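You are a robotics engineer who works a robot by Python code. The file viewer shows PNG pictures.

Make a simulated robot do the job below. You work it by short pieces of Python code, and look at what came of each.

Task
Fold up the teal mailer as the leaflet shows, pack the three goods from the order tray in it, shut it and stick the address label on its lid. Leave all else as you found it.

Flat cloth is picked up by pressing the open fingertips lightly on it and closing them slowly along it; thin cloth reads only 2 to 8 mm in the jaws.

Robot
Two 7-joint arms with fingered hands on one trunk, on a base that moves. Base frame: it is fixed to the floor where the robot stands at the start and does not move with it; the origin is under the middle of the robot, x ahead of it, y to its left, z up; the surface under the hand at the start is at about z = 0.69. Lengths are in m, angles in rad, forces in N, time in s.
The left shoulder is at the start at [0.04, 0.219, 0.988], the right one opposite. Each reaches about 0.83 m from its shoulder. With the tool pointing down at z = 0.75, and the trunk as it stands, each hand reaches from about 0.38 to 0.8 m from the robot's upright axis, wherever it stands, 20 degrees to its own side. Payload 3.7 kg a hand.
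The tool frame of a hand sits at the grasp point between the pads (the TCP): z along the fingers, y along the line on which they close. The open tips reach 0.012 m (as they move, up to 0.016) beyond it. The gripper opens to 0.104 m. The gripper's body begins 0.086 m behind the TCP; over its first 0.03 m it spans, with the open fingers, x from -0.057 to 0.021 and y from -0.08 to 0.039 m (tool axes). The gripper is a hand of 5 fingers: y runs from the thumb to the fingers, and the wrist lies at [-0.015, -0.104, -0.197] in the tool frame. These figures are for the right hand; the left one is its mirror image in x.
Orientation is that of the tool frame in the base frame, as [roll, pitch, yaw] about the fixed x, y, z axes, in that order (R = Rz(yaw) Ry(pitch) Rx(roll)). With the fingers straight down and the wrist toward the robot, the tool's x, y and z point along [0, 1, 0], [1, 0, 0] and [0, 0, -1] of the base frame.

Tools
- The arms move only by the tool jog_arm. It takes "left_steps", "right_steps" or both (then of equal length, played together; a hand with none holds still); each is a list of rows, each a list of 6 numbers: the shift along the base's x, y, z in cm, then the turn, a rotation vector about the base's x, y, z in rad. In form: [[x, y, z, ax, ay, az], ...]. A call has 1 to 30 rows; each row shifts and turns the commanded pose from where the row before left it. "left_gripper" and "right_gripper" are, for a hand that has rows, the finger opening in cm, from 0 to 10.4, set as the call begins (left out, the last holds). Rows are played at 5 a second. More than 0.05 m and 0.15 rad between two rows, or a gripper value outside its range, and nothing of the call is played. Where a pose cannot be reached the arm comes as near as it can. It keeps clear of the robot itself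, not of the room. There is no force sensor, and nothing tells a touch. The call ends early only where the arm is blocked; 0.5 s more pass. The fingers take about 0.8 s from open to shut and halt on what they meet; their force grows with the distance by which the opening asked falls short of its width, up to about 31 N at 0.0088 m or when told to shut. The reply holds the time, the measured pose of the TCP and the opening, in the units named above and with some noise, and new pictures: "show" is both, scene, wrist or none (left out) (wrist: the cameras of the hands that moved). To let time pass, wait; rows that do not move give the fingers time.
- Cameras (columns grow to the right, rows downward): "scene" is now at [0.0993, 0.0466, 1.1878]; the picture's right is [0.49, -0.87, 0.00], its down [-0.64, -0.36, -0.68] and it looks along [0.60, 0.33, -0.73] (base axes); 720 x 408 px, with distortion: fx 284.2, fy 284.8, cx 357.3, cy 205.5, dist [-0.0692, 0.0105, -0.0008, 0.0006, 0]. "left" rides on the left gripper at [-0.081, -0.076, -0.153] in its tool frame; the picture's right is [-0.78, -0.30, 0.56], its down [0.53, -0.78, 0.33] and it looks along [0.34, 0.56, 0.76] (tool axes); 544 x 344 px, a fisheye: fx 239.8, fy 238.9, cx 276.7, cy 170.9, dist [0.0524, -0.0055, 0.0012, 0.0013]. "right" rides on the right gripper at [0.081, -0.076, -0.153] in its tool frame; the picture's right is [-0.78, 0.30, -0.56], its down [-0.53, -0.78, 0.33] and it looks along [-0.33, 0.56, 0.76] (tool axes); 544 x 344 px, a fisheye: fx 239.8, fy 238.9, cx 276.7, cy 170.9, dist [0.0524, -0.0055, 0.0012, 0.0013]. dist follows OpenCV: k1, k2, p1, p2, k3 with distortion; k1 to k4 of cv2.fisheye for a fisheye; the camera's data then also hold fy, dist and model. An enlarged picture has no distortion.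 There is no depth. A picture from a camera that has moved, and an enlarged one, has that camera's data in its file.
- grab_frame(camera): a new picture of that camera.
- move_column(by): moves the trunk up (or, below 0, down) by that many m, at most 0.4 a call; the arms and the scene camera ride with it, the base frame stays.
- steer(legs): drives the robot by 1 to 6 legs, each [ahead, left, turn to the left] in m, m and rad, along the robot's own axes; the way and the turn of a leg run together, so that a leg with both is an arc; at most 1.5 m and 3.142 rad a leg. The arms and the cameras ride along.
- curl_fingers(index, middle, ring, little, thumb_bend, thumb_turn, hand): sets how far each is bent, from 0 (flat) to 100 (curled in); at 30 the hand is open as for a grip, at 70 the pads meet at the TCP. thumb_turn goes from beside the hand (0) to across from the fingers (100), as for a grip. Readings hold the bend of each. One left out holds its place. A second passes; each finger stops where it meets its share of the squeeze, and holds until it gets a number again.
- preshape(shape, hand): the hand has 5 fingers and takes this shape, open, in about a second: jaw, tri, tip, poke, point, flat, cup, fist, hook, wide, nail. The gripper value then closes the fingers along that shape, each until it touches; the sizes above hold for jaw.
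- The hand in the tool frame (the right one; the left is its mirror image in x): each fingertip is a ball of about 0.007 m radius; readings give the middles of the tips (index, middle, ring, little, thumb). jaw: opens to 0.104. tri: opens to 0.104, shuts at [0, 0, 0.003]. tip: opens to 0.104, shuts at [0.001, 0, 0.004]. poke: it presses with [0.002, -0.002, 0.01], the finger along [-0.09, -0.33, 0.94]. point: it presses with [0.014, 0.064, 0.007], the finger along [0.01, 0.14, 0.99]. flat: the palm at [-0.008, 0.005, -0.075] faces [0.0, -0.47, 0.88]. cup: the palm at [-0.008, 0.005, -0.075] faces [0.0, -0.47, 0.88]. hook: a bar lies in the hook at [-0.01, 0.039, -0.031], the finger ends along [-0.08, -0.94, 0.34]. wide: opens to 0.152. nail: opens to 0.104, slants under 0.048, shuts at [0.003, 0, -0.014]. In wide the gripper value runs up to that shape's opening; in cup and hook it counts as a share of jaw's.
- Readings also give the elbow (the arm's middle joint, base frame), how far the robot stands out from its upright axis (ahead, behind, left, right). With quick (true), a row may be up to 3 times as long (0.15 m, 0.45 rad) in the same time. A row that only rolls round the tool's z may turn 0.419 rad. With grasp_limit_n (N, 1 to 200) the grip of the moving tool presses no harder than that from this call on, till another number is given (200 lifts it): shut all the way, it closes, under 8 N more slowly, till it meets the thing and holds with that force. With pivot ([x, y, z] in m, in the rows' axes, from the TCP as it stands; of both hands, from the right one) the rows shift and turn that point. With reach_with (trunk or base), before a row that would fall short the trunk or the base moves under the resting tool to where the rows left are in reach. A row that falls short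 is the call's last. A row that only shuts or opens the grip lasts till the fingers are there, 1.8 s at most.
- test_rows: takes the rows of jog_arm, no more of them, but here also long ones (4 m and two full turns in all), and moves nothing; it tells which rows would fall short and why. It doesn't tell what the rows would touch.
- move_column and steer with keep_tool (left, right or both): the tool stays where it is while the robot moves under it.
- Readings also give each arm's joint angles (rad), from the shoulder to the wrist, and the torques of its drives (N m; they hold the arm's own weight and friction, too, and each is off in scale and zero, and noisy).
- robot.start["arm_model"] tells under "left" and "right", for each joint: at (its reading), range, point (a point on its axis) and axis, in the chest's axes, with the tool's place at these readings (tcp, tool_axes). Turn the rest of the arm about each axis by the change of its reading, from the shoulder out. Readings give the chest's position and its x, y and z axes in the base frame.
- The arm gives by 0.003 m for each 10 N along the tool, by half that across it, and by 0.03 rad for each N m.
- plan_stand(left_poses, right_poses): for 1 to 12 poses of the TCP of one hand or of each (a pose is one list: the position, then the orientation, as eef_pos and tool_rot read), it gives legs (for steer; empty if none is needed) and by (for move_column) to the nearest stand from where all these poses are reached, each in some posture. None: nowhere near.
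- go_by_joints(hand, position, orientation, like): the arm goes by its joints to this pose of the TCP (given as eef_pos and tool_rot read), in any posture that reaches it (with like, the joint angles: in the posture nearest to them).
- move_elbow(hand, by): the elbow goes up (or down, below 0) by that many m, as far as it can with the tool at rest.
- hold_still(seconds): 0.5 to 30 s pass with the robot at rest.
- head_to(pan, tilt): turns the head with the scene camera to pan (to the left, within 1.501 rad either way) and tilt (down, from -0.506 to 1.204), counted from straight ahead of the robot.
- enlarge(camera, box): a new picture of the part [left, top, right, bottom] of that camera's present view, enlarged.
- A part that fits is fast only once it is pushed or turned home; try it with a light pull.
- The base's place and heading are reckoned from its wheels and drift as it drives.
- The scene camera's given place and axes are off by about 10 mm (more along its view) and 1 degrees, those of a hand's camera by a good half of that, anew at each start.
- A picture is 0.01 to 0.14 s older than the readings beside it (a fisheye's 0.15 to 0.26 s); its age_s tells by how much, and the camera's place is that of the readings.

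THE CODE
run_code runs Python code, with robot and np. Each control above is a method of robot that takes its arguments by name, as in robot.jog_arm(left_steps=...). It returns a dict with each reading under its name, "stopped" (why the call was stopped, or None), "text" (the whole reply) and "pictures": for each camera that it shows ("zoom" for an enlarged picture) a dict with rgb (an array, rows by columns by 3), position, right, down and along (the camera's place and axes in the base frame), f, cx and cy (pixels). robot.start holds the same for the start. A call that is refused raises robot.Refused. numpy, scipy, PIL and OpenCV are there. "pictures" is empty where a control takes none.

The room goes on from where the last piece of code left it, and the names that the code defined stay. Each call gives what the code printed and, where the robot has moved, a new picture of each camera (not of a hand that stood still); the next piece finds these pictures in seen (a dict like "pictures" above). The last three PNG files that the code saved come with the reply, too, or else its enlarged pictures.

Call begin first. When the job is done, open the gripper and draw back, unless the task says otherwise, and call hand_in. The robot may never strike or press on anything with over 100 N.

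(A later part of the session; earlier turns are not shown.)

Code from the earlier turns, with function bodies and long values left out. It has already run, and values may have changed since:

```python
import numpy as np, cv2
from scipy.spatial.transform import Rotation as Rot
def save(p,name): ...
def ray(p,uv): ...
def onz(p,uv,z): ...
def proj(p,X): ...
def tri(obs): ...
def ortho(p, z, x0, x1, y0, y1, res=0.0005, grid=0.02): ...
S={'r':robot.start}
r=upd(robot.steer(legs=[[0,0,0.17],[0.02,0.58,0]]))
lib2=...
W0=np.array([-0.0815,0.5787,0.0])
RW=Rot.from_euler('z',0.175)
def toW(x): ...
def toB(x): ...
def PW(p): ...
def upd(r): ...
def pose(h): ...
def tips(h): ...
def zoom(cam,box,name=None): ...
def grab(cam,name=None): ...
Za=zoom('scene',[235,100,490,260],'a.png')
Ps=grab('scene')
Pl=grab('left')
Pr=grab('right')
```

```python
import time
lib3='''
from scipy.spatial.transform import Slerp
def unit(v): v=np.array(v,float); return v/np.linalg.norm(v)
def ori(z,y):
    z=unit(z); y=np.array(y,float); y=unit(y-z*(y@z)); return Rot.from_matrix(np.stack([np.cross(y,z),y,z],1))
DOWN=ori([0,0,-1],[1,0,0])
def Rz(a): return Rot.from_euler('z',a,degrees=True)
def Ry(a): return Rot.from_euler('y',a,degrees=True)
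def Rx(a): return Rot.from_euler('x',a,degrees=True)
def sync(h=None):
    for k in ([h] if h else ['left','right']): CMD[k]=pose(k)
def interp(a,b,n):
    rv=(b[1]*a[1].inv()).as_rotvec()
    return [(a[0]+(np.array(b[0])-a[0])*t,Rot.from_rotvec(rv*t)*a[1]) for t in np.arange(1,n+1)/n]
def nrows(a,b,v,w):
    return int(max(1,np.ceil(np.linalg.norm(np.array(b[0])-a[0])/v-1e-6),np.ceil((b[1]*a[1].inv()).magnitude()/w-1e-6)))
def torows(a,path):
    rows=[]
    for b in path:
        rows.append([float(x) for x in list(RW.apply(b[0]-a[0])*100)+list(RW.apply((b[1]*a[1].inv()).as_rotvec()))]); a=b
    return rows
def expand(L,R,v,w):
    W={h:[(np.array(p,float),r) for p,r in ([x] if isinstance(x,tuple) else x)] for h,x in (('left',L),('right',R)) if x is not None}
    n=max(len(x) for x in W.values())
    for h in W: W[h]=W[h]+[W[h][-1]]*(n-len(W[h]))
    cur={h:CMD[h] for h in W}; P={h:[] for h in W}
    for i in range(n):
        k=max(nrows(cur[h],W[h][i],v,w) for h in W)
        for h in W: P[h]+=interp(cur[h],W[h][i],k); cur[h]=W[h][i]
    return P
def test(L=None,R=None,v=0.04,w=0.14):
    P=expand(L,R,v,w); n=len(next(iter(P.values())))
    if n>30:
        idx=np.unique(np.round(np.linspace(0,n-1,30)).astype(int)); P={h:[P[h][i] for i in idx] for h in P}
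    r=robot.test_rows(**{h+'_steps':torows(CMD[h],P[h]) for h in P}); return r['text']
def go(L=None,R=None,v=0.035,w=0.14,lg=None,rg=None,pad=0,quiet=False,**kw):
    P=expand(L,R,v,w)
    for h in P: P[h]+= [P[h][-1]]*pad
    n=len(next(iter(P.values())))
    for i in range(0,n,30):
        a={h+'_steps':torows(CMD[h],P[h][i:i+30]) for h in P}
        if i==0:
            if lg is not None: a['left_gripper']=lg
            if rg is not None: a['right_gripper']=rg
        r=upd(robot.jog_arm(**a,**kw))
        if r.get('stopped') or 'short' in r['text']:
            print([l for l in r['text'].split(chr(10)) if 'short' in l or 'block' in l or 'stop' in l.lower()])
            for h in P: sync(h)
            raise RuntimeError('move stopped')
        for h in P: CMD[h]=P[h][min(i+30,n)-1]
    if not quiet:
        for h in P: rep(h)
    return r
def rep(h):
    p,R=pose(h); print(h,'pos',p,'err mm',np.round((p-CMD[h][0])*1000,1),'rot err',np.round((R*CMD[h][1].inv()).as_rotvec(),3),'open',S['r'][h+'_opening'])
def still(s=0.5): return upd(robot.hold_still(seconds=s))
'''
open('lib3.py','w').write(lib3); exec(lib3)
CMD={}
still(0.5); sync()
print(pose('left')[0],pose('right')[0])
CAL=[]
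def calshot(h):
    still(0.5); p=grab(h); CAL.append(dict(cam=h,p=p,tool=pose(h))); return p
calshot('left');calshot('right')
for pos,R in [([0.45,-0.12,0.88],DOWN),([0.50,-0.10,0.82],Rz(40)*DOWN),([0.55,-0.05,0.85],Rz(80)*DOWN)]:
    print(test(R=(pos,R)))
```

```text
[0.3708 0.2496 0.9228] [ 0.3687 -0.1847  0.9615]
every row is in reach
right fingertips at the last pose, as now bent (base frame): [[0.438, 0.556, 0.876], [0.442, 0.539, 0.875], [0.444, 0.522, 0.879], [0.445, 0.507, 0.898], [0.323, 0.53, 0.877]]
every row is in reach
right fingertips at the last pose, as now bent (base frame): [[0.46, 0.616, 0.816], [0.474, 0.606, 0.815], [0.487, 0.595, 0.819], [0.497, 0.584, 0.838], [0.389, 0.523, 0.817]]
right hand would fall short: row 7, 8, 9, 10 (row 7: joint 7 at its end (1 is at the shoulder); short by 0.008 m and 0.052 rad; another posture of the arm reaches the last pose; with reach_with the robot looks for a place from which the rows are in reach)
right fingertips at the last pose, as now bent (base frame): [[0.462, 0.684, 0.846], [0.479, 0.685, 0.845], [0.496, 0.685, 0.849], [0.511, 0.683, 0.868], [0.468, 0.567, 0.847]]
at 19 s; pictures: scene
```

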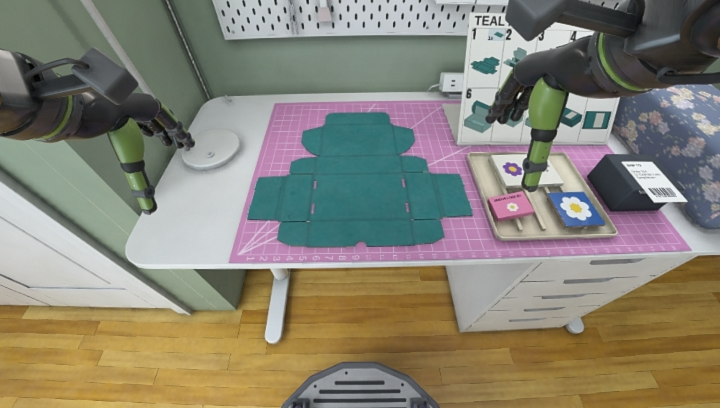

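```python
lib4='''
AM=robot.start['arm_model']
def chest():
    r=S['r']; return toW(r['chest position']),RW.inv().as_matrix()@np.array(r['chest axes']).T
def _rod(a,t):
    K=np.array([[0,-a[2],a[1]],[a[2],0,-a[0]],[-a[1],a[0],0]]); return np.eye(3)+np.sin(t)*K+(1-np.cos(t))*K@K
_AM={h:dict(at=np.array(AM[h]['at']),P=np.array(AM[h]['point']),A=np.array([unit(a) for a in AM[h]['axis']]),tcp=np.array(AM[h]['tcp']),T=Rot.from_matrix(np.array(AM[h]['tool_axes']).T).as_matrix(),rng=np.array(AM[h]['range'])) for h in AM}
def fk(h,q,ch=None):
    m=_AM[h]; c,Rc=ch or chest(); R=Rc.copy(); t=c.copy(); pts=[];axs=[]
    for i in range(7):
        pts.append(R@m['P'][i]+t); axs.append(R@m['A'][i])
        Ri=_rod(m['A'][i],q[i]-m['at'][i]); t=t+R@(m['P'][i]-Ri@m['P'][i]); R=R@Ri
    return R@m['tcp']+t,R@m['T'],np.array(pts),np.array(axs)
def ik(h,pos,Rr,q0,ch=None,it=80,qn=None):
    m=_AM[h]; q=np.array(q0,float); Rm=Rr.as_matrix(); ch=ch or chest(); lo=m['rng'][:,0]+0.03; hi=m['rng'][:,1]-0.03
    for k in range(it):
        p,R,pts,axs=fk(h,q,ch); e=np.r_[pos-p,0.3*Rot.from_matrix(Rm@R.T).as_rotvec()]
        if np.linalg.norm(e)<2e-4 and (qn is None or k>25): break
        J=np.vstack([np.cross(axs,p-pts).T,0.3*axs.T]); Ji=J.T@np.linalg.inv(J@J.T+1e-4*np.eye(6))
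        dq=Ji@e
        if qn is not None and k<25: dq+=0.3*(np.eye(7)-Ji@J)@(qn-q)
        q=np.clip(q+dq*min(1,0.4/(np.abs(dq).max()+1e-9)),lo,hi)
    return q,float(np.linalg.norm(e))
def joints(h): return np.array(S['r'][h+'_joint angles'])
def margin(h,q):
    m=_AM[h]; return np.minimum(q-m['rng'][:,0],m['rng'][:,1]-q)
def iks(h,pos,Rr,ch=None,n=30,seed=0):
    rs=np.random.RandomState(seed); m=_AM[h]; out=[]
    for i in range(n):
        q,e=ik(h,np.array(pos),Rr,rs.uniform(m['rng'][:,0],m['rng'][:,1]),ch,qn=m['rng'].mean(1))
        if e<1e-3 and not any(np.abs(q-o).max()<0.3 for o in out): out.append(q)
    return sorted(out,key=lambda q:-margin(h,q).min())
'''
open('lib4.py','w').write(lib4); exec(lib4)
for h in ('left','right'):
    p,R,pts,ax=fk(h,joints(h)); print(h,p,pose(h)[0],(Rot.from_matrix(R)*pose(h)[1].inv()).as_rotvec())
    print(fk(h,np.zeros(7))[2]); print(fk(h,np.zeros(7))[3]); print(fk(h,np.zeros(7))[:2])
c,Rc=chest()
for dz in (0,0.12):
  for h,s in (('left',1),('right',-1)):
    for yaw in (0,45,90):
        for q in iks(h,[0.5,0.05*s,0.72],Rz(-s*yaw)*DOWN,ch=(c+[0.05,0,dz],Rc),n=12)[:3]:
            print(dz,h,yaw,np.round(q,2),'margin',round(margin(h,q).min(),2),'elbow',np.round(fk(h,q,(c+[0.05,0,dz],Rc))[2][3],2))
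```

```text
left [0.3694 0.2482 0.9237] [0.3707 0.2498 0.9228] [0.0013 0.0032 0.0013]
[[0.0372 0.1484 0.9869]
 [0.0371 0.2169 0.987 ]
 [0.0371 0.2172 0.8919]
 [0.0572 0.2176 0.6699]
 [0.0372 0.2178 0.5762]
 [0.0372 0.2183 0.3771]
 [0.0372 0.2184 0.3221]]
[[ 0.0008 -1.     -0.0021]
 [ 1.      0.0008  0.0003]
 [-0.0003 -0.0022  1.    ]
 [ 0.0008 -1.     -0.0021]
 [-0.0003 -0.0022  1.    ]
 [ 0.0009 -1.     -0.0022]
 [-0.0002 -0.0022  1.    ]]
(array([0.002 , 0.2037, 0.1567]), array([[-0.0009,  0.7988, -0.6016],
       [ 1.    ,  0.002 ,  0.0012],
       [ 0.0022, -0.6017, -0.7987]]))
right [ 0.3677 -0.1853  0.9611] [ 0.3687 -0.1847  0.9615] [ 0.0023 -0.0007  0.0004]
[[ 0.0374 -0.1529  0.9862]
 [ 0.0375 -0.2214  0.9861]
 [ 0.0376 -0.2212  0.8909]
 [ 0.0577 -0.2207  0.6689]
 [ 0.0377 -0.2204  0.5753]
 [ 0.0377 -0.22    0.3761]
 [ 0.0378 -0.2199  0.3211]]
[[ 0.0008 -1.     -0.0021]
 [-1.     -0.0009 -0.0003]
 [ 0.0003  0.0022 -1.    ]
 [ 0.0008 -1.     -0.0021]
 [ 0.0003  0.0022 -1.    ]
 [ 0.0007 -1.     -0.0021]
 [ 0.0004  0.0022 -1.    ]]
(array([ 0.0026, -0.2045,  0.1557]), array([[-0.0006,  0.7989, -0.6015],
       [ 1.    ,  0.0018,  0.0014],
       [ 0.0022, -0.6015, -0.7988]]))
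0 left 0 [ 1.6   0.49 -1.84  2.05 -2.33  1.38 -1.42] margin 0.46 elbow [0.38 0.35 0.99]
0 left 0 [ 0.5   0.06 -0.61  2.05 -0.03 -1.9   0.6 ] margin 0.11 elbow [0.25 0.23 0.72]
0 left 45 [ 0.79  0.52 -0.84  1.99  0.84 -1.4   0.27] margin 0.52 elbow [0.3  0.36 0.8 ]
0 left 45 [ 1.37  0.71 -1.56  1.99 -2.12  0.97 -2.52] margin 0.48 elbow [0.34 0.41 0.94]
0 left 45 [ 0.48  0.09 -0.35  1.99 -2.64  1.76  2.97] margin 0.03 elbow [0.25 0.24 0.72]
0 left 90 [ 0.87  0.45 -0.77  1.68  1.36 -1.49 -0.67] margin 0.52 elbow [0.32 0.34 0.81]
0 left 90 [ 2.04  0.36 -2.52  1.68 -0.12  0.48  1.69] margin 0.04 elbow [0.36 0.32 1.11]
0 right 0 [ 1.61  0.47 -1.86  2.05 -2.32  1.38 -1.41] margin 0.47 elbow [ 0.38 -0.35  0.99]
0 right 0 [ 0.5   0.05 -0.61  2.05 -0.05 -1.9   0.6 ] margin 0.11 elbow [ 0.25 -0.23  0.72]
0 right 45 [ 0.79  0.51 -0.85  1.99  0.83 -1.41  0.28] margin 0.52 elbow [ 0.3  -0.36  0.8 ]
0 right 45 [ 1.37  0.7  -1.57  1.99 -2.12  0.97 -2.51] margin 0.49 elbow [ 0.34 -0.41  0.94]
0 right 45 [ 0.48  0.08 -0.36  1.99 -2.66  1.77  2.97] margin 0.03 elbow [ 0.25 -0.24  0.71]
0 right 90 [ 0.87  0.45 -0.78  1.68  1.35 -1.49 -0.66] margin 0.52 elbow [ 0.32 -0.35  0.81]
0 right 90 [ 2.04  0.35 -2.53  1.68 -0.11  0.47  1.68] margin 0.04 elbow [ 0.36 -0.32  1.11]
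0.12 left 0 [ 0.25  0.07 -0.59  1.88 -0.16 -1.51  0.59] margin 0.47 elbow [0.18 0.23 0.8 ]
0.12 left 0 [ 1.32  0.44 -1.93  1.88 -2.63  1.27 -1.36] margin 0.23 elbow [0.37 0.34 1.03]
0.12 left 45 [ 0.53  0.47 -0.84  1.82  0.65 -1.16  0.11] margin 0.69 elbow [0.24 0.35 0.86]
0.12 left 45 [ 1.18  0.65 -1.71  1.82 -2.38  0.75 -2.46] margin 0.48 elbow [0.33 0.39 1.  ]
0.12 left 45 [ 0.3   0.2  -0.46  1.82 -2.66  1.36  2.92] margin 0.09 elbow [0.2  0.27 0.81]
0.12 left 90 [ 0.67  0.4  -0.79  1.51  1.23 -1.33 -0.9 ] margin 0.68 elbow [0.28 0.33 0.88]
0.12 left 90 [ 1.71  0.33 -2.5   1.51 -0.13  0.37  1.52] margin 0.07 elbow [0.39 0.31 1.13]
0.12 right 0 [ 0.25  0.06 -0.6   1.88 -0.17 -1.51  0.59] margin 0.46 elbow [ 0.18 -0.23  0.8 ]
0.12 right 0 [ 1.33  0.43 -1.95  1.87 -2.62  1.27 -1.35] margin 0.24 elbow [ 0.37 -0.34  1.03]
0.12 right 45 [ 0.53  0.47 -0.84  1.82  0.64 -1.17  0.11] margin 0.69 elbow [ 0.25 -0.35  0.86]
0.12 right 45 [ 1.18  0.64 -1.71  1.82 -2.39  0.75 -2.45] margin 0.47 elbow [ 0.33 -0.4   1.  ]
0.12 right 45 [ 0.3   0.19 -0.46  1.82 -2.67  1.37  2.92] margin 0.08 elbow [ 0.2  -0.27  0.81]
0.12 right 90 [ 0.67  0.4  -0.79  1.51  1.22 -1.33 -0.89] margin 0.68 elbow [ 0.28 -0.33  0.88]
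0.12 right 90 [ 1.72  0.32 -2.5   1.51 -0.12  0.37  1.52] margin 0.06 elbow [ 0.39 -0.31  1.13]
at 19 s; pictures: none, as the robot has not moved
```

```python
r=upd(robot.move_column(by=0.14)); sync()
def gojoints(h,pos,R,like):
    r=upd(robot.go_by_joints(hand=h,position=[float(x) for x in toB(pos)],orientation=[float(x) for x in (RW*R).as_euler('xyz')],like=[float(x) for x in like]))
    CMD[h]=(np.array(pos,float),R); rep(h); print(joints(h)); return r
QN=np.array([0.53,0.47,-0.84,1.82,0.65,-1.16,0.11])
FWD=Ry(-30)*DOWN
for h,s in (('right',-1),('left',1)):
    pos=np.array([0.42,0.2*s,0.98]); R=Rz(-s*20)*FWD
    q,e=ik(h,pos,R,QN,qn=QN); print(q,e)
    gojoints(h,pos,R,q)
print(S['r']['text'])
```

```text
[ 0.1844  0.7123  0.0048  2.4833  0.6655 -1.3057  0.3802] 0.031334013739041655
Traceback (most recent call last):
  File "code13", line 11, in <module>
    gojoints(h,pos,R,q)
    ~~~~~~~~^^^^^^^^^^^
  File "code13", line 4, in gojoints
    r=upd(robot.go_by_joints(hand=h,position=[float(x) for x in toB(pos)],orientation=[float(x) for x in (RW*R).as_euler('xyz')],like=[float(x) for x in like]))
          ~~~~~~~~~~~~~~~~~~^^^^^^^^^^^^^^^^^^^^^^^^^^^^^^^^^^^^^^^^^^^^^^^^^^^^^^^^^^^^^^^^^^^^^^^^^^^^^^^^^^^^^^^^^^^^^^^^^^^^^^^^^^^^^^^^^^^^^^^^^^^^^^^^^^^
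Refused: it found no way there; nothing moved
at 22 s; pictures: scene, right, left
```

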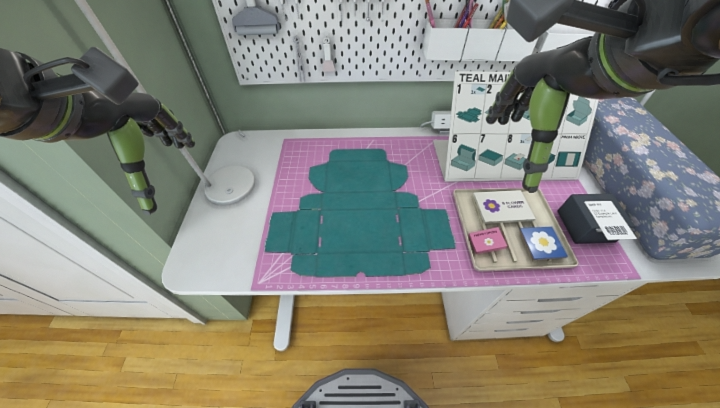

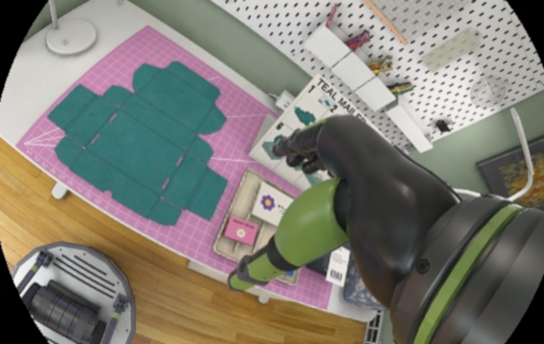

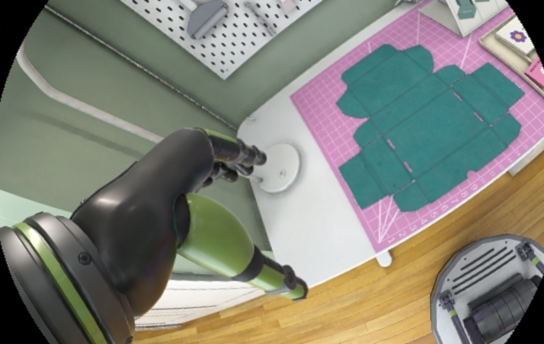

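```python
still(0.5); sync(); calshot('left'); calshot('right')
CAL.append(dict(cam='scene',p=zoom('scene',[235,130,490,295]),head=S['r']['head pan, tilt']))
h='right';s=-1
pos=np.array([0.50,0.15*s,0.92]); R=Rz(-s*20)*Ry(-20)*DOWN
q,e=ik(h,pos,R,QN,qn=QN); print(q,e)
gojoints(h,pos,R,q)
h='left';s=1
pos=np.array([0.50,0.17*s,0.92]); R=Rz(-s*20)*Ry(-20)*DOWN
print(test(L=(pos,R)))
```

```text
[ 0.5221  0.6241 -0.4591  2.1887  0.5178 -1.3114  0.45  ] 4.0765164019521986e-07
right pos [ 0.5003 -0.1504  0.9204] err mm [ 0.3 -0.4  0.4] rot err [-0.    -0.002  0.001] open 0.1037
[ 0.681  0.826 -0.705  2.185  0.555 -1.168  0.67 ]
every row is in reach
left fingertips at the last pose, as now bent (base frame): [[0.434, 0.817, 0.936], [0.438, 0.834, 0.936], [0.441, 0.851, 0.94], [0.434, 0.867, 0.956], [0.327, 0.842, 0.897]]
at 28 s; pictures: scene, right, 051_zoom.png
```

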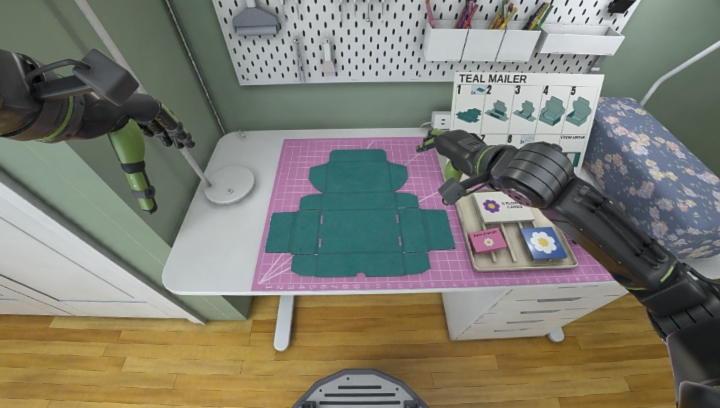

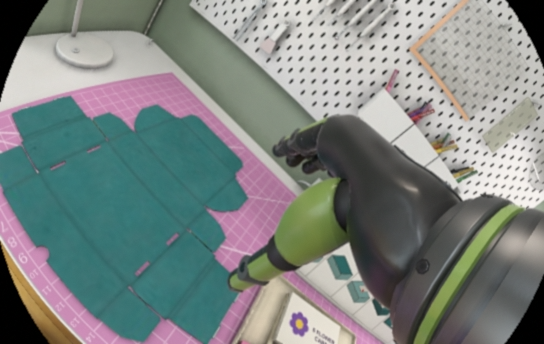

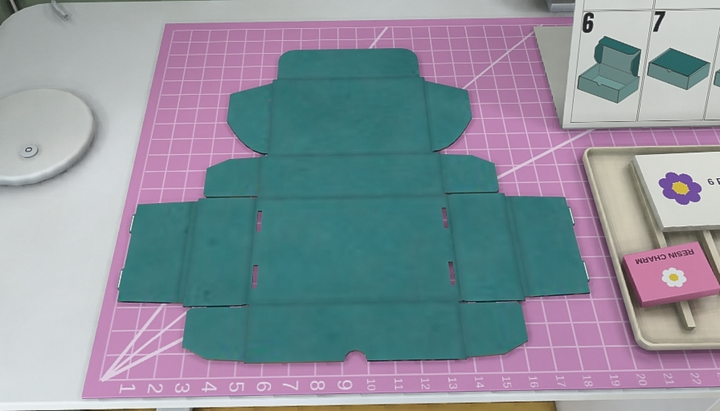

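```python
calshot('right')
poses=[([0.50,-0.15,0.86],Rz(0)*DOWN),([0.52,-0.12,0.80],Rz(30)*DOWN),([0.56,-0.05,0.80],Rz(60)*DOWN),([0.58,0.0,0.80],Rz(85)*Ry(-10)*DOWN),([0.56,-0.02,0.78],Rz(20)*Ry(-30)*DOWN),([0.62,-0.08,0.80],Rz(0)*Ry(-20)*Rx(-15)*DOWN),([0.50,-0.05,0.77],Rz(10)*DOWN)]
for p,R in poses:
    go(R=(p,R)); calshot('right'); print(joints('right'))
go(R=([0.48,-0.28,0.92],Rz(20)*Ry(-10)*DOWN))
ims=[c['p']['rgb'] for c in CAL if c['cam']=='right'][-6:]
save(np.vstack([np.hstack(ims[:3]),np.hstack(ims[3:])]),'a.png')
```

```text
right pos [ 0.4999 -0.1496  0.8592] err mm [-0.1  0.4 -0.8] rot err [-0.002  0.001 -0.001] open 0.1037
[ 0.778  0.593 -0.801  1.981  0.499 -1.618  0.878]
right pos [ 0.5208 -0.1208  0.7993] err mm [ 0.8 -0.8 -0.7] rot err [0.003 0.005 0.001] open 0.1037
[ 0.756  0.609 -0.864  1.756  0.757 -1.19   0.325]
right pos [ 0.5599 -0.0514  0.8   ] err mm [-0.1 -1.4  0. ] rot err [ 0.001 -0.     0.007] open 0.1037
[ 0.946  0.393 -0.937  1.34   1.15  -1.129 -0.379]
right pos [0.5798 0.0002 0.8005] err mm [-0.2  0.2  0.5] rot err [-0.005  0.001 -0.005] open 0.1037
[ 1.026  0.18  -0.852  0.883  1.499 -1.208 -1.115]
right pos [ 0.5581 -0.0208  0.7808] err mm [-1.9 -0.8  0.8] rot err [ 0.005 -0.001 -0.002] open 0.1037
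[ 0.323  0.188 -0.606  1.709 -0.066 -0.749  0.431]
right pos [ 0.6176 -0.0801  0.7993] err mm [-2.4 -0.1 -0.7] rot err [ 0.001  0.006 -0.001] open 0.1037
[ 0.616  0.065 -0.705  1.449 -0.382 -1.265  0.682]
right pos [ 0.4975 -0.0506  0.7689] err mm [-2.5 -0.6 -1.1] rot err [0.003 0.002 0.003] open 0.1037
[ 0.515  0.225 -0.707  1.777  0.169 -1.464  0.585]
right pos [ 0.4803 -0.282   0.9202] err mm [ 0.3 -2.   0.2] rot err [-0.002 -0.004  0.001] open 0.1037
at 44 s; pictures: scene, right, a.png
```

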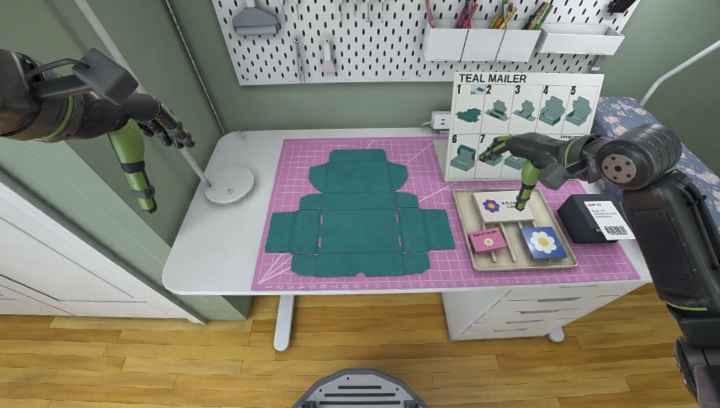

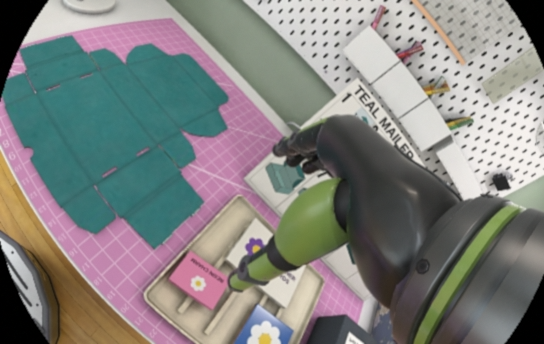

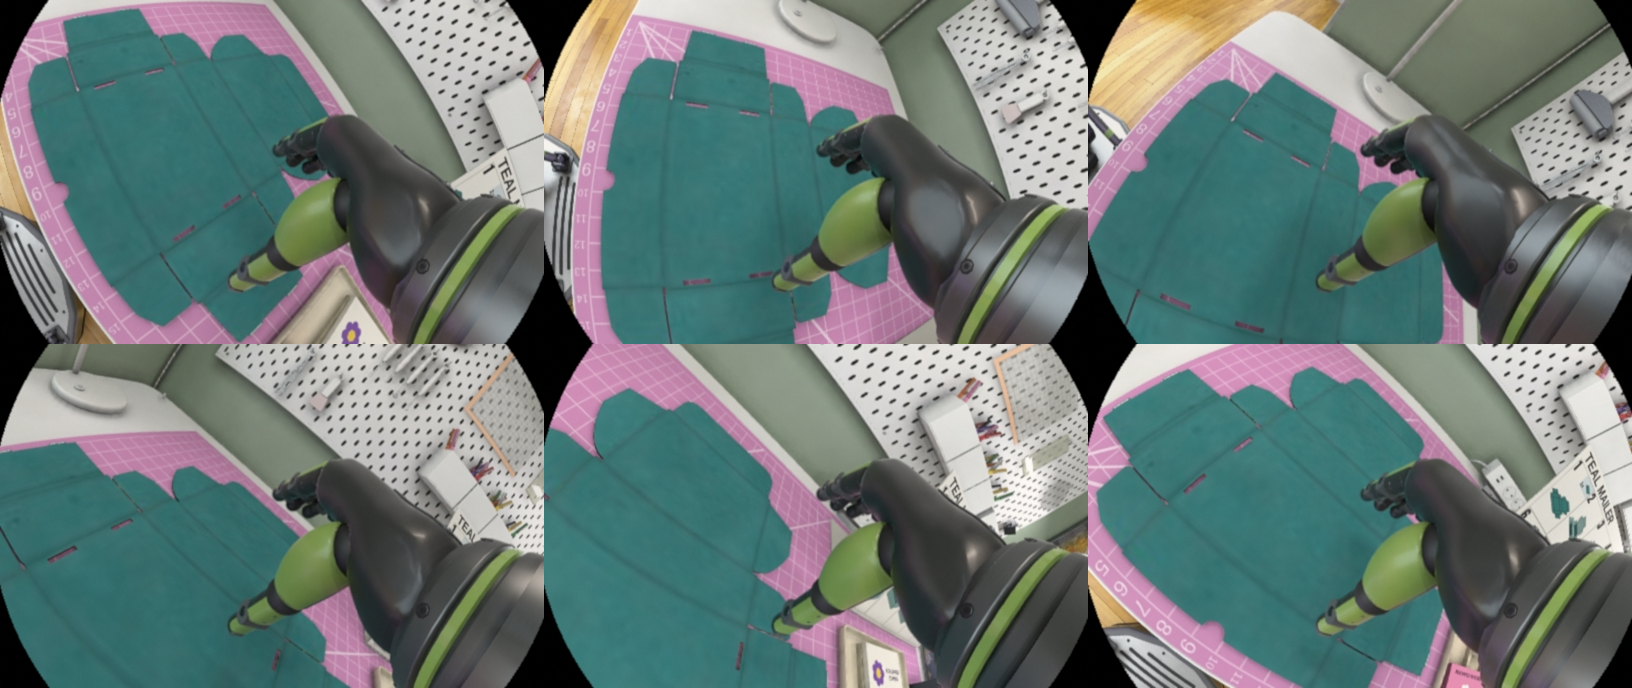

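```python
MY=np.diag([1,-1,1.]); MX=np.diag([-1,1,1.])
def mir(P):
    return (MY@np.array(P[0],float),Rot.from_matrix(MY@P[1].as_matrix()@MX))
h='left'
pos=np.array([0.50,0.17,0.92]); R=Rz(-20)*Ry(-20)*DOWN
go(L=(pos,R)); print(joints('left')); calshot('left')
for P in poses:
    go(L=mir(P)); calshot('left'); print(joints('left'))
go(L=([0.48,0.25,0.90],Rz(-20)*Ry(-10)*DOWN))
still(0.5)
CAL.append(dict(cam='scene',p=zoom('scene',[235,130,490,295]),head=S['r']['head pan, tilt']))
```

```text
left pos [0.4979 0.1703 0.9179] err mm [-2.1  0.3 -2.1] rot err [ 0.003  0.003 -0.006] open 0.1036
[-1.054  2.215  0.73   2.192  0.328 -0.665  1.676]
left pos [0.5006 0.151  0.8587] err mm [ 0.6  1.  -1.3] rot err [-0.003  0.002 -0.003] open 0.1036
[-1.136  2.559  0.77   1.986  0.895 -0.866  1.735]
['left hand out of reach, approached as far as the arm can: row 2 (row 2: joint 1, 2 at its end (1 is at the shoulder); short by 0.019 m and 0.122 rad)']
Traceback (most recent call last):
  File "code16", line 9, in <module>
    go(L=mir(P)); calshot('left'); print(joints('left'))
    ~~^^^^^^^^^^
RuntimeError: move stopped
at 50 s; pictures: scene, left
```

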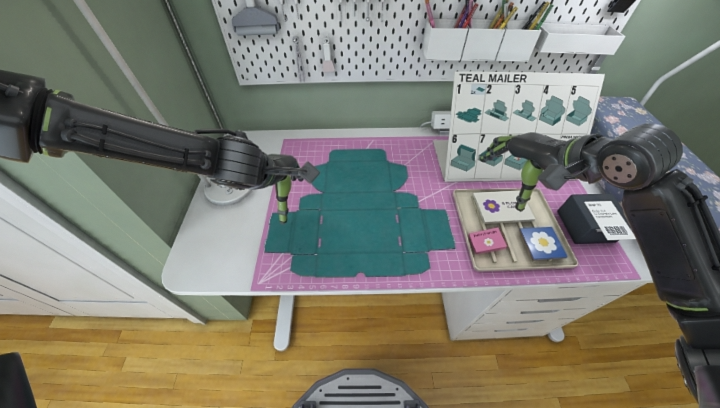

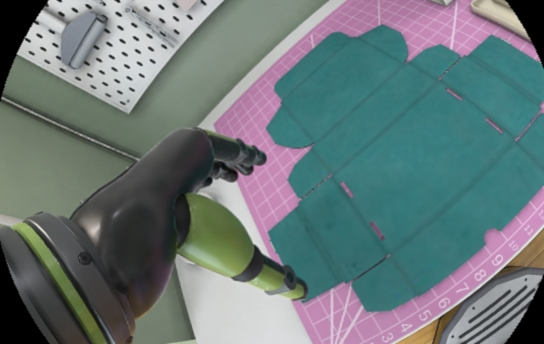

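```python
still(0.5); sync('left')
go(L=([0.48,0.12,0.97],Rz(-20)*Ry(-10)*DOWN)); print(joints('left'))
h='left';pos=np.array([0.50,0.12,0.95]); R=Rz(-20)*Ry(-10)*DOWN
q,e=ik(h,pos,R,QN,qn=QN); print(q,e)
gojoints(h,pos,R,q)
```

```text
left pos [0.4824 0.119  0.9701] err mm [ 2.4 -1.   0.1] rot err [-0.001 -0.007 -0.003] open 0.1036
[-0.855  2.44   0.78   2.168  0.906 -0.695  1.485]
[ 0.7835  0.5364 -0.5619  2.0971  0.6421 -1.591   0.506 ] 4.628627514186498e-07
left pos [0.5008 0.1204 0.9499] err mm [ 0.8  0.4 -0.1] rot err [0.004 0.004 0.001] open 0.1036
[ 0.963  0.696 -0.819  2.093  0.745 -1.449  0.693]
at 56 s; pictures: scene, left
```

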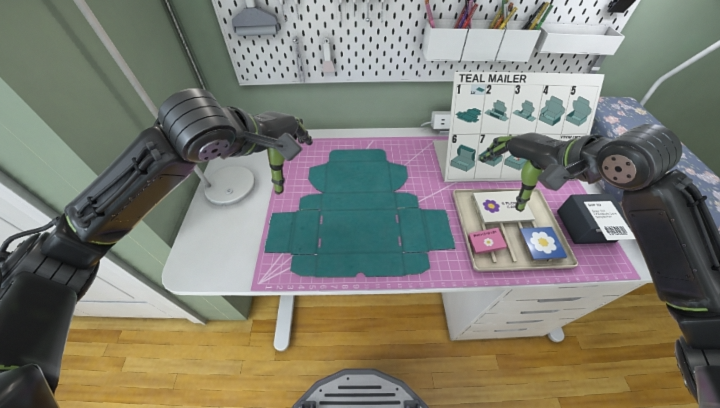

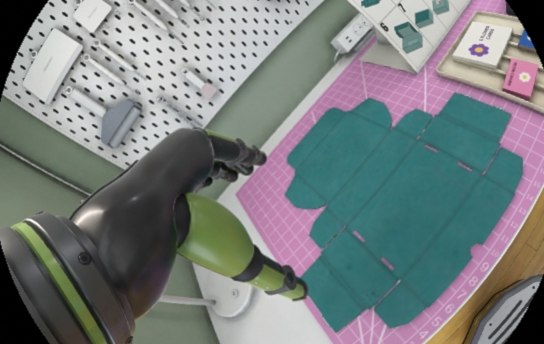

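```python
calshot('left')
for P in poses[1:]:
    go(L=mir(P)); calshot('left')
go(L=([0.48,0.25,0.90],Rz(-20)*Ry(-10)*DOWN))
still(0.5)
CAL.append(dict(cam='scene',p=zoom('scene',[235,130,490,295]),head=S['r']['head pan, tilt']))
import pickle; pickle.dump(CAL,open('cal.pkl','wb'))
print(len(CAL))
```

```text
left pos [0.5199 0.1201 0.8013] err mm [-0.1  0.1  1.3] rot err [ 0.001  0.006 -0.004] open 0.1036
left pos [0.5594 0.0485 0.8001] err mm [-0.6 -1.5  0.1] rot err [ 0.    -0.002  0.002] open 0.1036
left pos [ 0.5778 -0.0002  0.8007] err mm [-2.2 -0.2  0.7] rot err [ 0.002 -0.001  0.001] open 0.1036
left pos [0.5606 0.0208 0.7802] err mm [0.6 0.8 0.2] rot err [-0.001  0.004  0.004] open 0.1036
left pos [0.6195 0.078  0.7997] err mm [-0.5 -2.  -0.3] rot err [-0.     0.006  0.005] open 0.1036
left pos [0.4992 0.0534 0.7722] err mm [-0.8  3.4  2.2] rot err [ 0.002 -0.004  0.003] open 0.1037
left pos [0.4819 0.2498 0.9018] err mm [ 1.9 -0.2  1.8] rot err [ 0.003 -0.    -0.001] open 0.1037
23
at 70 s; pictures: scene, left, 114_zoom.png
```

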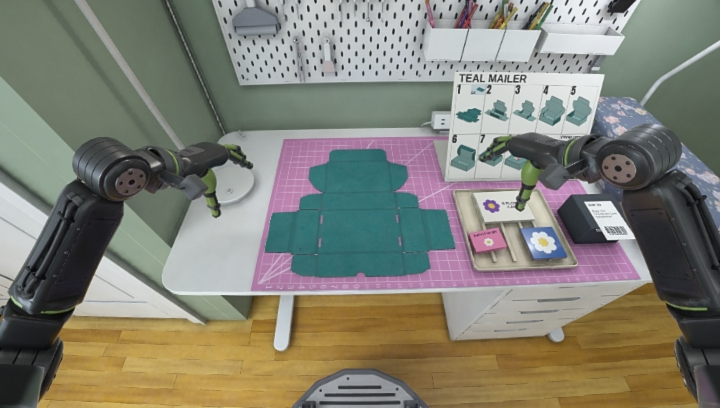

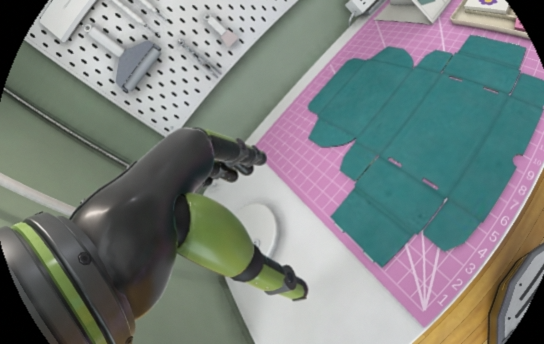

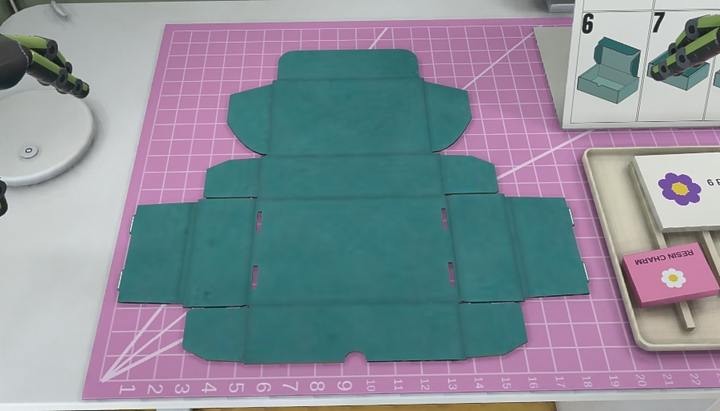

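```python
from scipy.optimize import least_squares
B=(0.33,0.87,-0.32,0.30); res=0.0005
def chan(im):
    f=im.astype(np.float32); return np.clip((f[...,0]-f[...,1])/(f.sum(2)+30)*6,-0.7,0.5)
def corr(p,x):
    Rc=np.stack([p['right'],p['down'],p['along']],1)
    U,_,Vt=np.linalg.svd(Rc); Rc=U@Vt
    q=dict(p); q['position']=p['position']+Rc@x[:3]; R2=Rc@Rot.from_rotvec(x[3:]).as_matrix()
    q['right'],q['down'],q['along']=R2.T; return q
def px2w(c,r,z): return np.array([B[1]-r*res,B[3]-c*res,z])
def matchall(MC,z):
    ref=chan(ortho(corr(CAL[-1]['p'],MC['scene']),z,*B,res=res,grid=0)); ref=cv2.GaussianBlur(ref,(0,0),2)
    teal=(ref<-0.2).astype(np.uint8); mask=cv2.dilate(teal,np.ones((9,9),np.uint8))*255
    f=cv2.goodFeaturesToTrack(ref,60,0.02,35,mask=mask,blockSize=15).reshape(-1,2).astype(int)
    obs=[]; hw=26; sr=SR
    for i,c in enumerate(CAL):
        pc=corr(c['p'],MC[c['cam']])
        o=ortho(pc,z,*B,res=res,grid=0); ch=cv2.GaussianBlur(chan(o),(0,0),1.0)
        for j,(u,v) in enumerate(f):
            if min(u,v)<hw+sr or u>=ch.shape[1]-hw-sr or v>=ch.shape[0]-hw-sr: continue
            T=ref[v-hw:v+hw+1,u-hw:u+hw+1]; I=ch[v-hw-sr:v+hw+sr+1,u-hw-sr:u+hw+sr+1]
            m=cv2.matchTemplate(I,T,cv2.TM_CCOEFF_NORMED); _,mx,_,(a,b)=cv2.minMaxLoc(m)
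            if mx<0.93 or a in (0,2*sr) or b in (0,2*sr): continue
            da=0.5*(m[b,a-1]-m[b,a+1])/(m[b,a-1]-2*m[b,a]+m[b,a+1]); db=0.5*(m[b-1,a]-m[b+1,a])/(m[b-1,a]-2*m[b,a]+m[b+1,a])
            X=px2w(u+a-sr+da,v+b-sr+db,z); uv=proj(pc,X)[0]
            obs.append((i,j,uv))
    return f,obs
def bundle(f,obs,MC,z):
    cams=['left','right','scene']; P0=np.array([px2w(u,v,z)[:2] for u,v in f])
    by={}
    for i,j,uv in obs: by.setdefault(i,[]).append((j,uv))
    by={i:(np.array([j for j,_ in l]),np.array([uv for _,uv in l])) for i,l in by.items()}
    cd={}
    for i,(js,uvs) in by.items():
        p=corr(CAL[i]['p'],np.zeros(6)); d=ray(p,uvs); cd[i]=d@np.stack([p['right'],p['down'],p['along']],1)
    def resid(x,full=False):
        M={c:x[6*k:6*k+6] for k,c in enumerate(cams)}; zz=x[18]; P=np.c_[x[19:].reshape(-1,2),np.full(len(f),zz)]; out=[]
        for i,(js,uvs) in by.items():
            p=corr(CAL[i]['p'],M[CAL[i]['cam']]); d=P[js]-p['position']; d/=np.linalg.norm(d,axis=1,keepdims=True)
            dc=d@np.stack([p['right'],p['down'],p['along']],1); out.append((dc-cd[i]).ravel()/0.003)
        if full: return out
        for c in cams: out.append(np.r_[M[c][:3]/0.008,M[c][3:]/0.015])
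        out.append((x[19:]-P0.ravel())/0.1)
        return np.concatenate(out)
    x0=np.r_[MC['left'],MC['right'],MC['scene'],z,P0.ravel()]
    s=least_squares(resid,x0,loss='soft_l1',x_scale=0.01,max_nfev=25)
    print([ (CAL[i]['cam'][0],len(o)//3,round(float(np.sqrt((o**2).mean()*3)*3),1)) for i,o in zip(by,resid(s.x,True))])
    return {c:s.x[6*k:6*k+6] for k,c in enumerate(cams)},s.x[18]
MC={c:np.zeros(6) for c in ('left','right','scene')}; zt=0.69
for SR in (44,12):
    f,obs=matchall(MC,zt); print(len(f),len(obs)); MC,zt=bundle(f,obs,MC,zt); print(MC,zt)
```

```text
46 798
[('l', 42, 3.6), ('r', 43, 1.8), ('l', 42, 1.4), ('r', 36, 1.9), ('s', 44, 0.7), ('r', 40, 10.4), ('r', 37, 13.4), ('r', 37, 4.6), ('r', 32, 16.4), ('r', 28, 31.8), ('r', 25, 29.0), ('r', 22, 43.4), ('r', 31, 24.3), ('l', 43, 9.0), ('l', 37, 9.7), ('l', 42, 4.6), ('l', 38, 11.7), ('l', 31, 4.8), ('l', 26, 15.6), ('l', 25, 26.4), ('l', 20, 34.8), ('l', 32, 13.7), ('s', 45, 0.6)]
{'left': array([ 0.0047,  0.0007,  0.0001,  0.0037, -0.0005,  0.0018]), 'right': array([ 0.0073,  0.0058,  0.0001, -0.0056,  0.0046,  0.0048]), 'scene': array([ 0.001 , -0.0033,  0.0072, -0.0053, -0.0022,  0.0087])} 0.694010626414382
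46 754
[('l', 41, 2.4), ('r', 44, 1.9), ('l', 42, 1.3), ('r', 36, 1.9), ('s', 45, 0.6), ('r', 38, 2.3), ('r', 33, 1.4), ('r', 36, 4.3), ('r', 31, 3.8), ('r', 24, 5.6), ('r', 21, 3.0), ('r', 16, 3.2), ('r', 29, 4.3), ('l', 40, 2.4), ('l', 33, 3.1), ('l', 41, 1.7), ('l', 38, 3.9), ('l', 31, 5.0), ('l', 23, 3.2), ('l', 20, 5.6), ('l', 15, 3.4), ('l', 31, 4.6), ('s', 46, 0.6)]
{'left': array([ 0.005 ,  0.0008, -0.0003,  0.0026, -0.001 ,  0.0007]), 'right': array([ 0.0073,  0.0063, -0.    , -0.0044,  0.0045,  0.0038]), 'scene': array([ 0.0004, -0.0024,  0.0069, -0.0044, -0.0016,  0.0076])} 0.693720682891371
at 70 s; pictures: none, as the robot has not moved
```

```python
def zoom(cam,box,name=None):
    p=corr(PW(robot.enlarge(camera=cam,box=[int(b) for b in box])['pictures']['zoom']),MC[cam])
    if name: save(p,name)
    return p
def grab(cam,name=None):
    p=corr(PW(robot.grab_frame(camera=cam)['pictures'][cam]),MC[cam])
    if name: save(p,name)
    return p
Z1=zoom('scene',[258,190,368,285]); Z2=zoom('scene',[352,190,462,285]); Z3=zoom('scene',[300,143,420,215])
save(ortho(Z1,0.6937,0.37,0.66,-0.02,0.26,res=0.0003,grid=0.02),'a.png')
save(ortho(Z2,0.6937,0.37,0.66,-0.27,0.01,res=0.0003,grid=0.02),'b.png')
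save(ortho(Z3,0.6937,0.62,0.86,-0.17,0.17,res=0.0003,grid=0.02),'c.png')
```

```text
at 70 s; pictures: a.png, b.png, c.png
```

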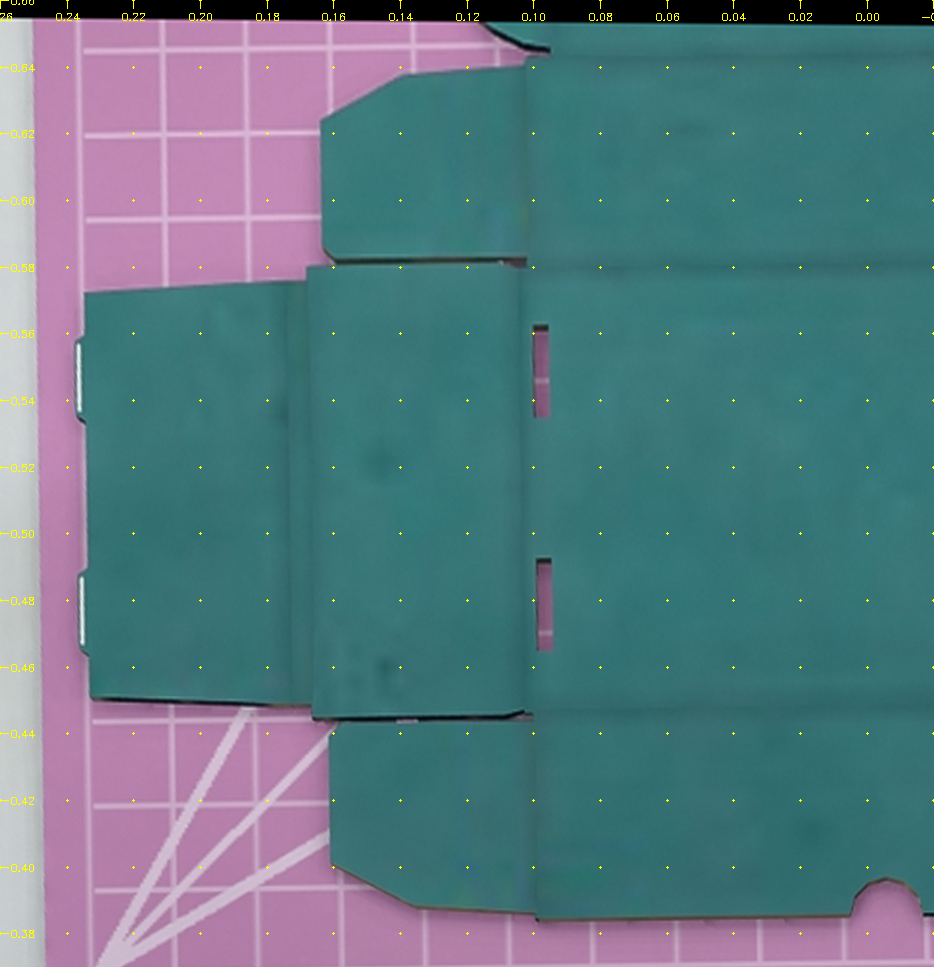

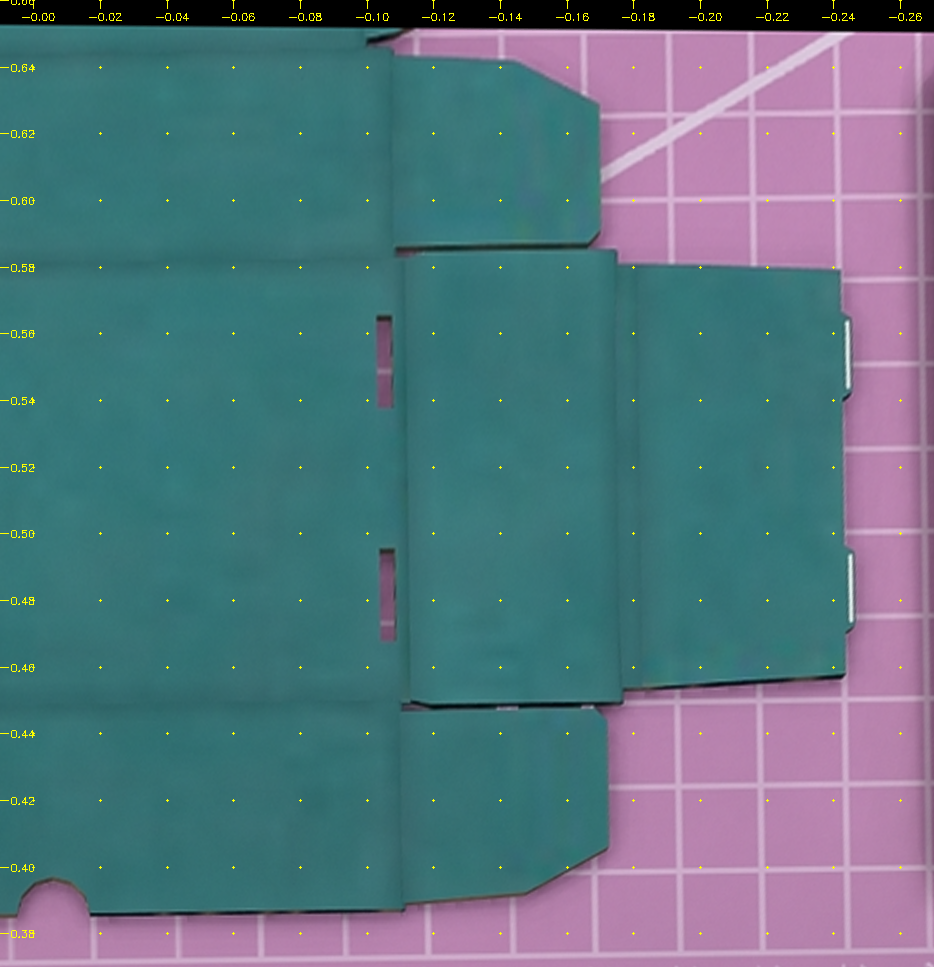

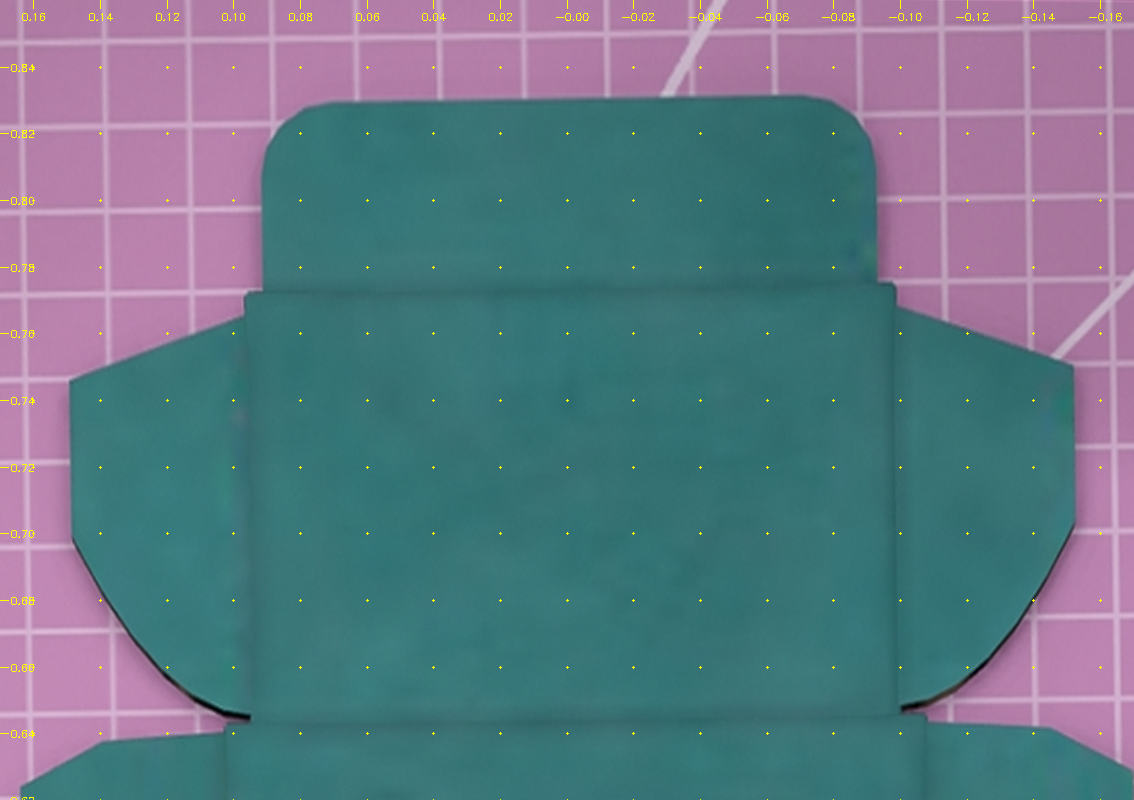

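```python
def shape(h,s):
    r=upd(robot.preshape(shape=s,hand=h)); fing(h); return r
def fing(h):
    r=S['r']; print(h,r[h+'_shape'],'open',r[h+'_opening'],'bend',r[h+'_bend'],'tips',r[h+'_fingertips'])
def grip(h,cm,n=3,**kw):
    r=upd(robot.jog_arm(**{h+'_steps':[[0]*6]*n,h+'_gripper':cm},**kw)); fing(h); return r
go(R=([0.50,-0.03,0.85],Rz(0)*DOWN),L=([0.50,0.2,0.80],Rz(-40)*Ry(-30)*DOWN))
shape('right','nail')
for o in (8,6,4.8,4,3,2,1,0,3):
    grip('right',o)
grab('left','a.png')
```

```text
left pos [0.4996 0.1992 0.8019] err mm [-0.4 -0.8  1.9] rot err [0.003 0.003 0.006] open 0.1037
right pos [ 0.4981 -0.0275  0.8496] err mm [-1.9  2.5 -0.4] rot err [ 0.001  0.004 -0.004] open 0.1037
right nail open 0.1038 bend [30.0, 92.0, 94.0, 93.0, 30.0, 97.0] tips [[0.0002, 0.0581, 0.0034], [-0.0091, -0.0035, -0.0459], [-0.0259, -0.0081, -0.0532], [-0.0361, -0.0093, -0.057], [0.0001, -0.0594, 0.0021]]
right nail open 0.083 bend [39.0, 93.0, 95.0, 96.0, 37.0, 99.0] tips [[0.0001, 0.0463, 0.0039], [-0.0092, -0.0038, -0.0473], [-0.0253, -0.0069, -0.0551], [-0.0355, -0.009, -0.0614], [-0.0001, -0.0472, 0.0034]]
right nail open 0.0598 bend [51.0, 93.0, 95.0, 96.0, 38.0, 100.0] tips [[-0.0007, 0.0367, -0.0049], [-0.0092, -0.0038, -0.0473], [-0.0253, -0.0069, -0.0551], [-0.037, -0.0086, -0.0619], [0.0004, -0.038, -0.0055]]
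right nail open 0.0477 bend [60.0, 93.0, 95.0, 96.0, 39.0, 100.0] tips [[0.0003, 0.0312, -0.0144], [-0.0092, -0.0038, -0.0473], [-0.0253, -0.0069, -0.0551], [-0.037, -0.0086, -0.0619], [0.0007, -0.0325, -0.0137]]
right nail open 0.0403 bend [65.0, 93.0, 95.0, 96.0, 43.0, 100.0] tips [[0.0015, 0.0272, -0.0142], [-0.0092, -0.0038, -0.0473], [-0.0253, -0.0069, -0.0551], [-0.0361, -0.008, -0.0621], [0.0011, -0.0275, -0.0155]]
right nail open 0.029 bend [70.0, 93.0, 95.0, 96.0, 50.0, 100.0] tips [[0.002, 0.0217, -0.0131], [-0.0092, -0.0038, -0.0473], [-0.0253, -0.0069, -0.0551], [-0.0361, -0.008, -0.0621], [0.0016, -0.0232, -0.015]]
right nail open 0.0201 bend [72.0, 93.0, 95.0, 96.0, 50.0, 100.0] tips [[0.0024, 0.0177, -0.0139], [-0.0092, -0.0038, -0.0473], [-0.0247, -0.0071, -0.0561], [-0.0361, -0.008, -0.0621], [0.0025, -0.0163, -0.0149]]
right nail open 0.0099 bend [74.0, 93.0, 95.0, 96.0, 50.0, 100.0] tips [[0.003, 0.0126, -0.0137], [-0.0092, -0.0038, -0.0473], [-0.0251, -0.0077, -0.0551], [-0.0369, -0.0082, -0.0607], [0.0032, -0.0127, -0.0156]]
right nail open 0.0001 bend [77.0, 96.0, 98.0, 99.0, 51.0, 100.0] tips [[0.0045, 0.0036, -0.0135], [-0.0086, -0.004, -0.0524], [-0.0251, -0.0067, -0.0594], [-0.0357, -0.0077, -0.066], [0.0023, -0.006, -0.0148]]
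right nail open 0.0299 bend [70.0, 93.0, 95.0, 96.0, 50.0, 100.0] tips [[0.0021, 0.0219, -0.0136], [-0.0087, -0.0043, -0.0469], [-0.0253, -0.007, -0.0539], [-0.0372, -0.0083, -0.0622], [0.0017, -0.0238, -0.0148]]
at 86 s; pictures: scene, right, left, a.png
```

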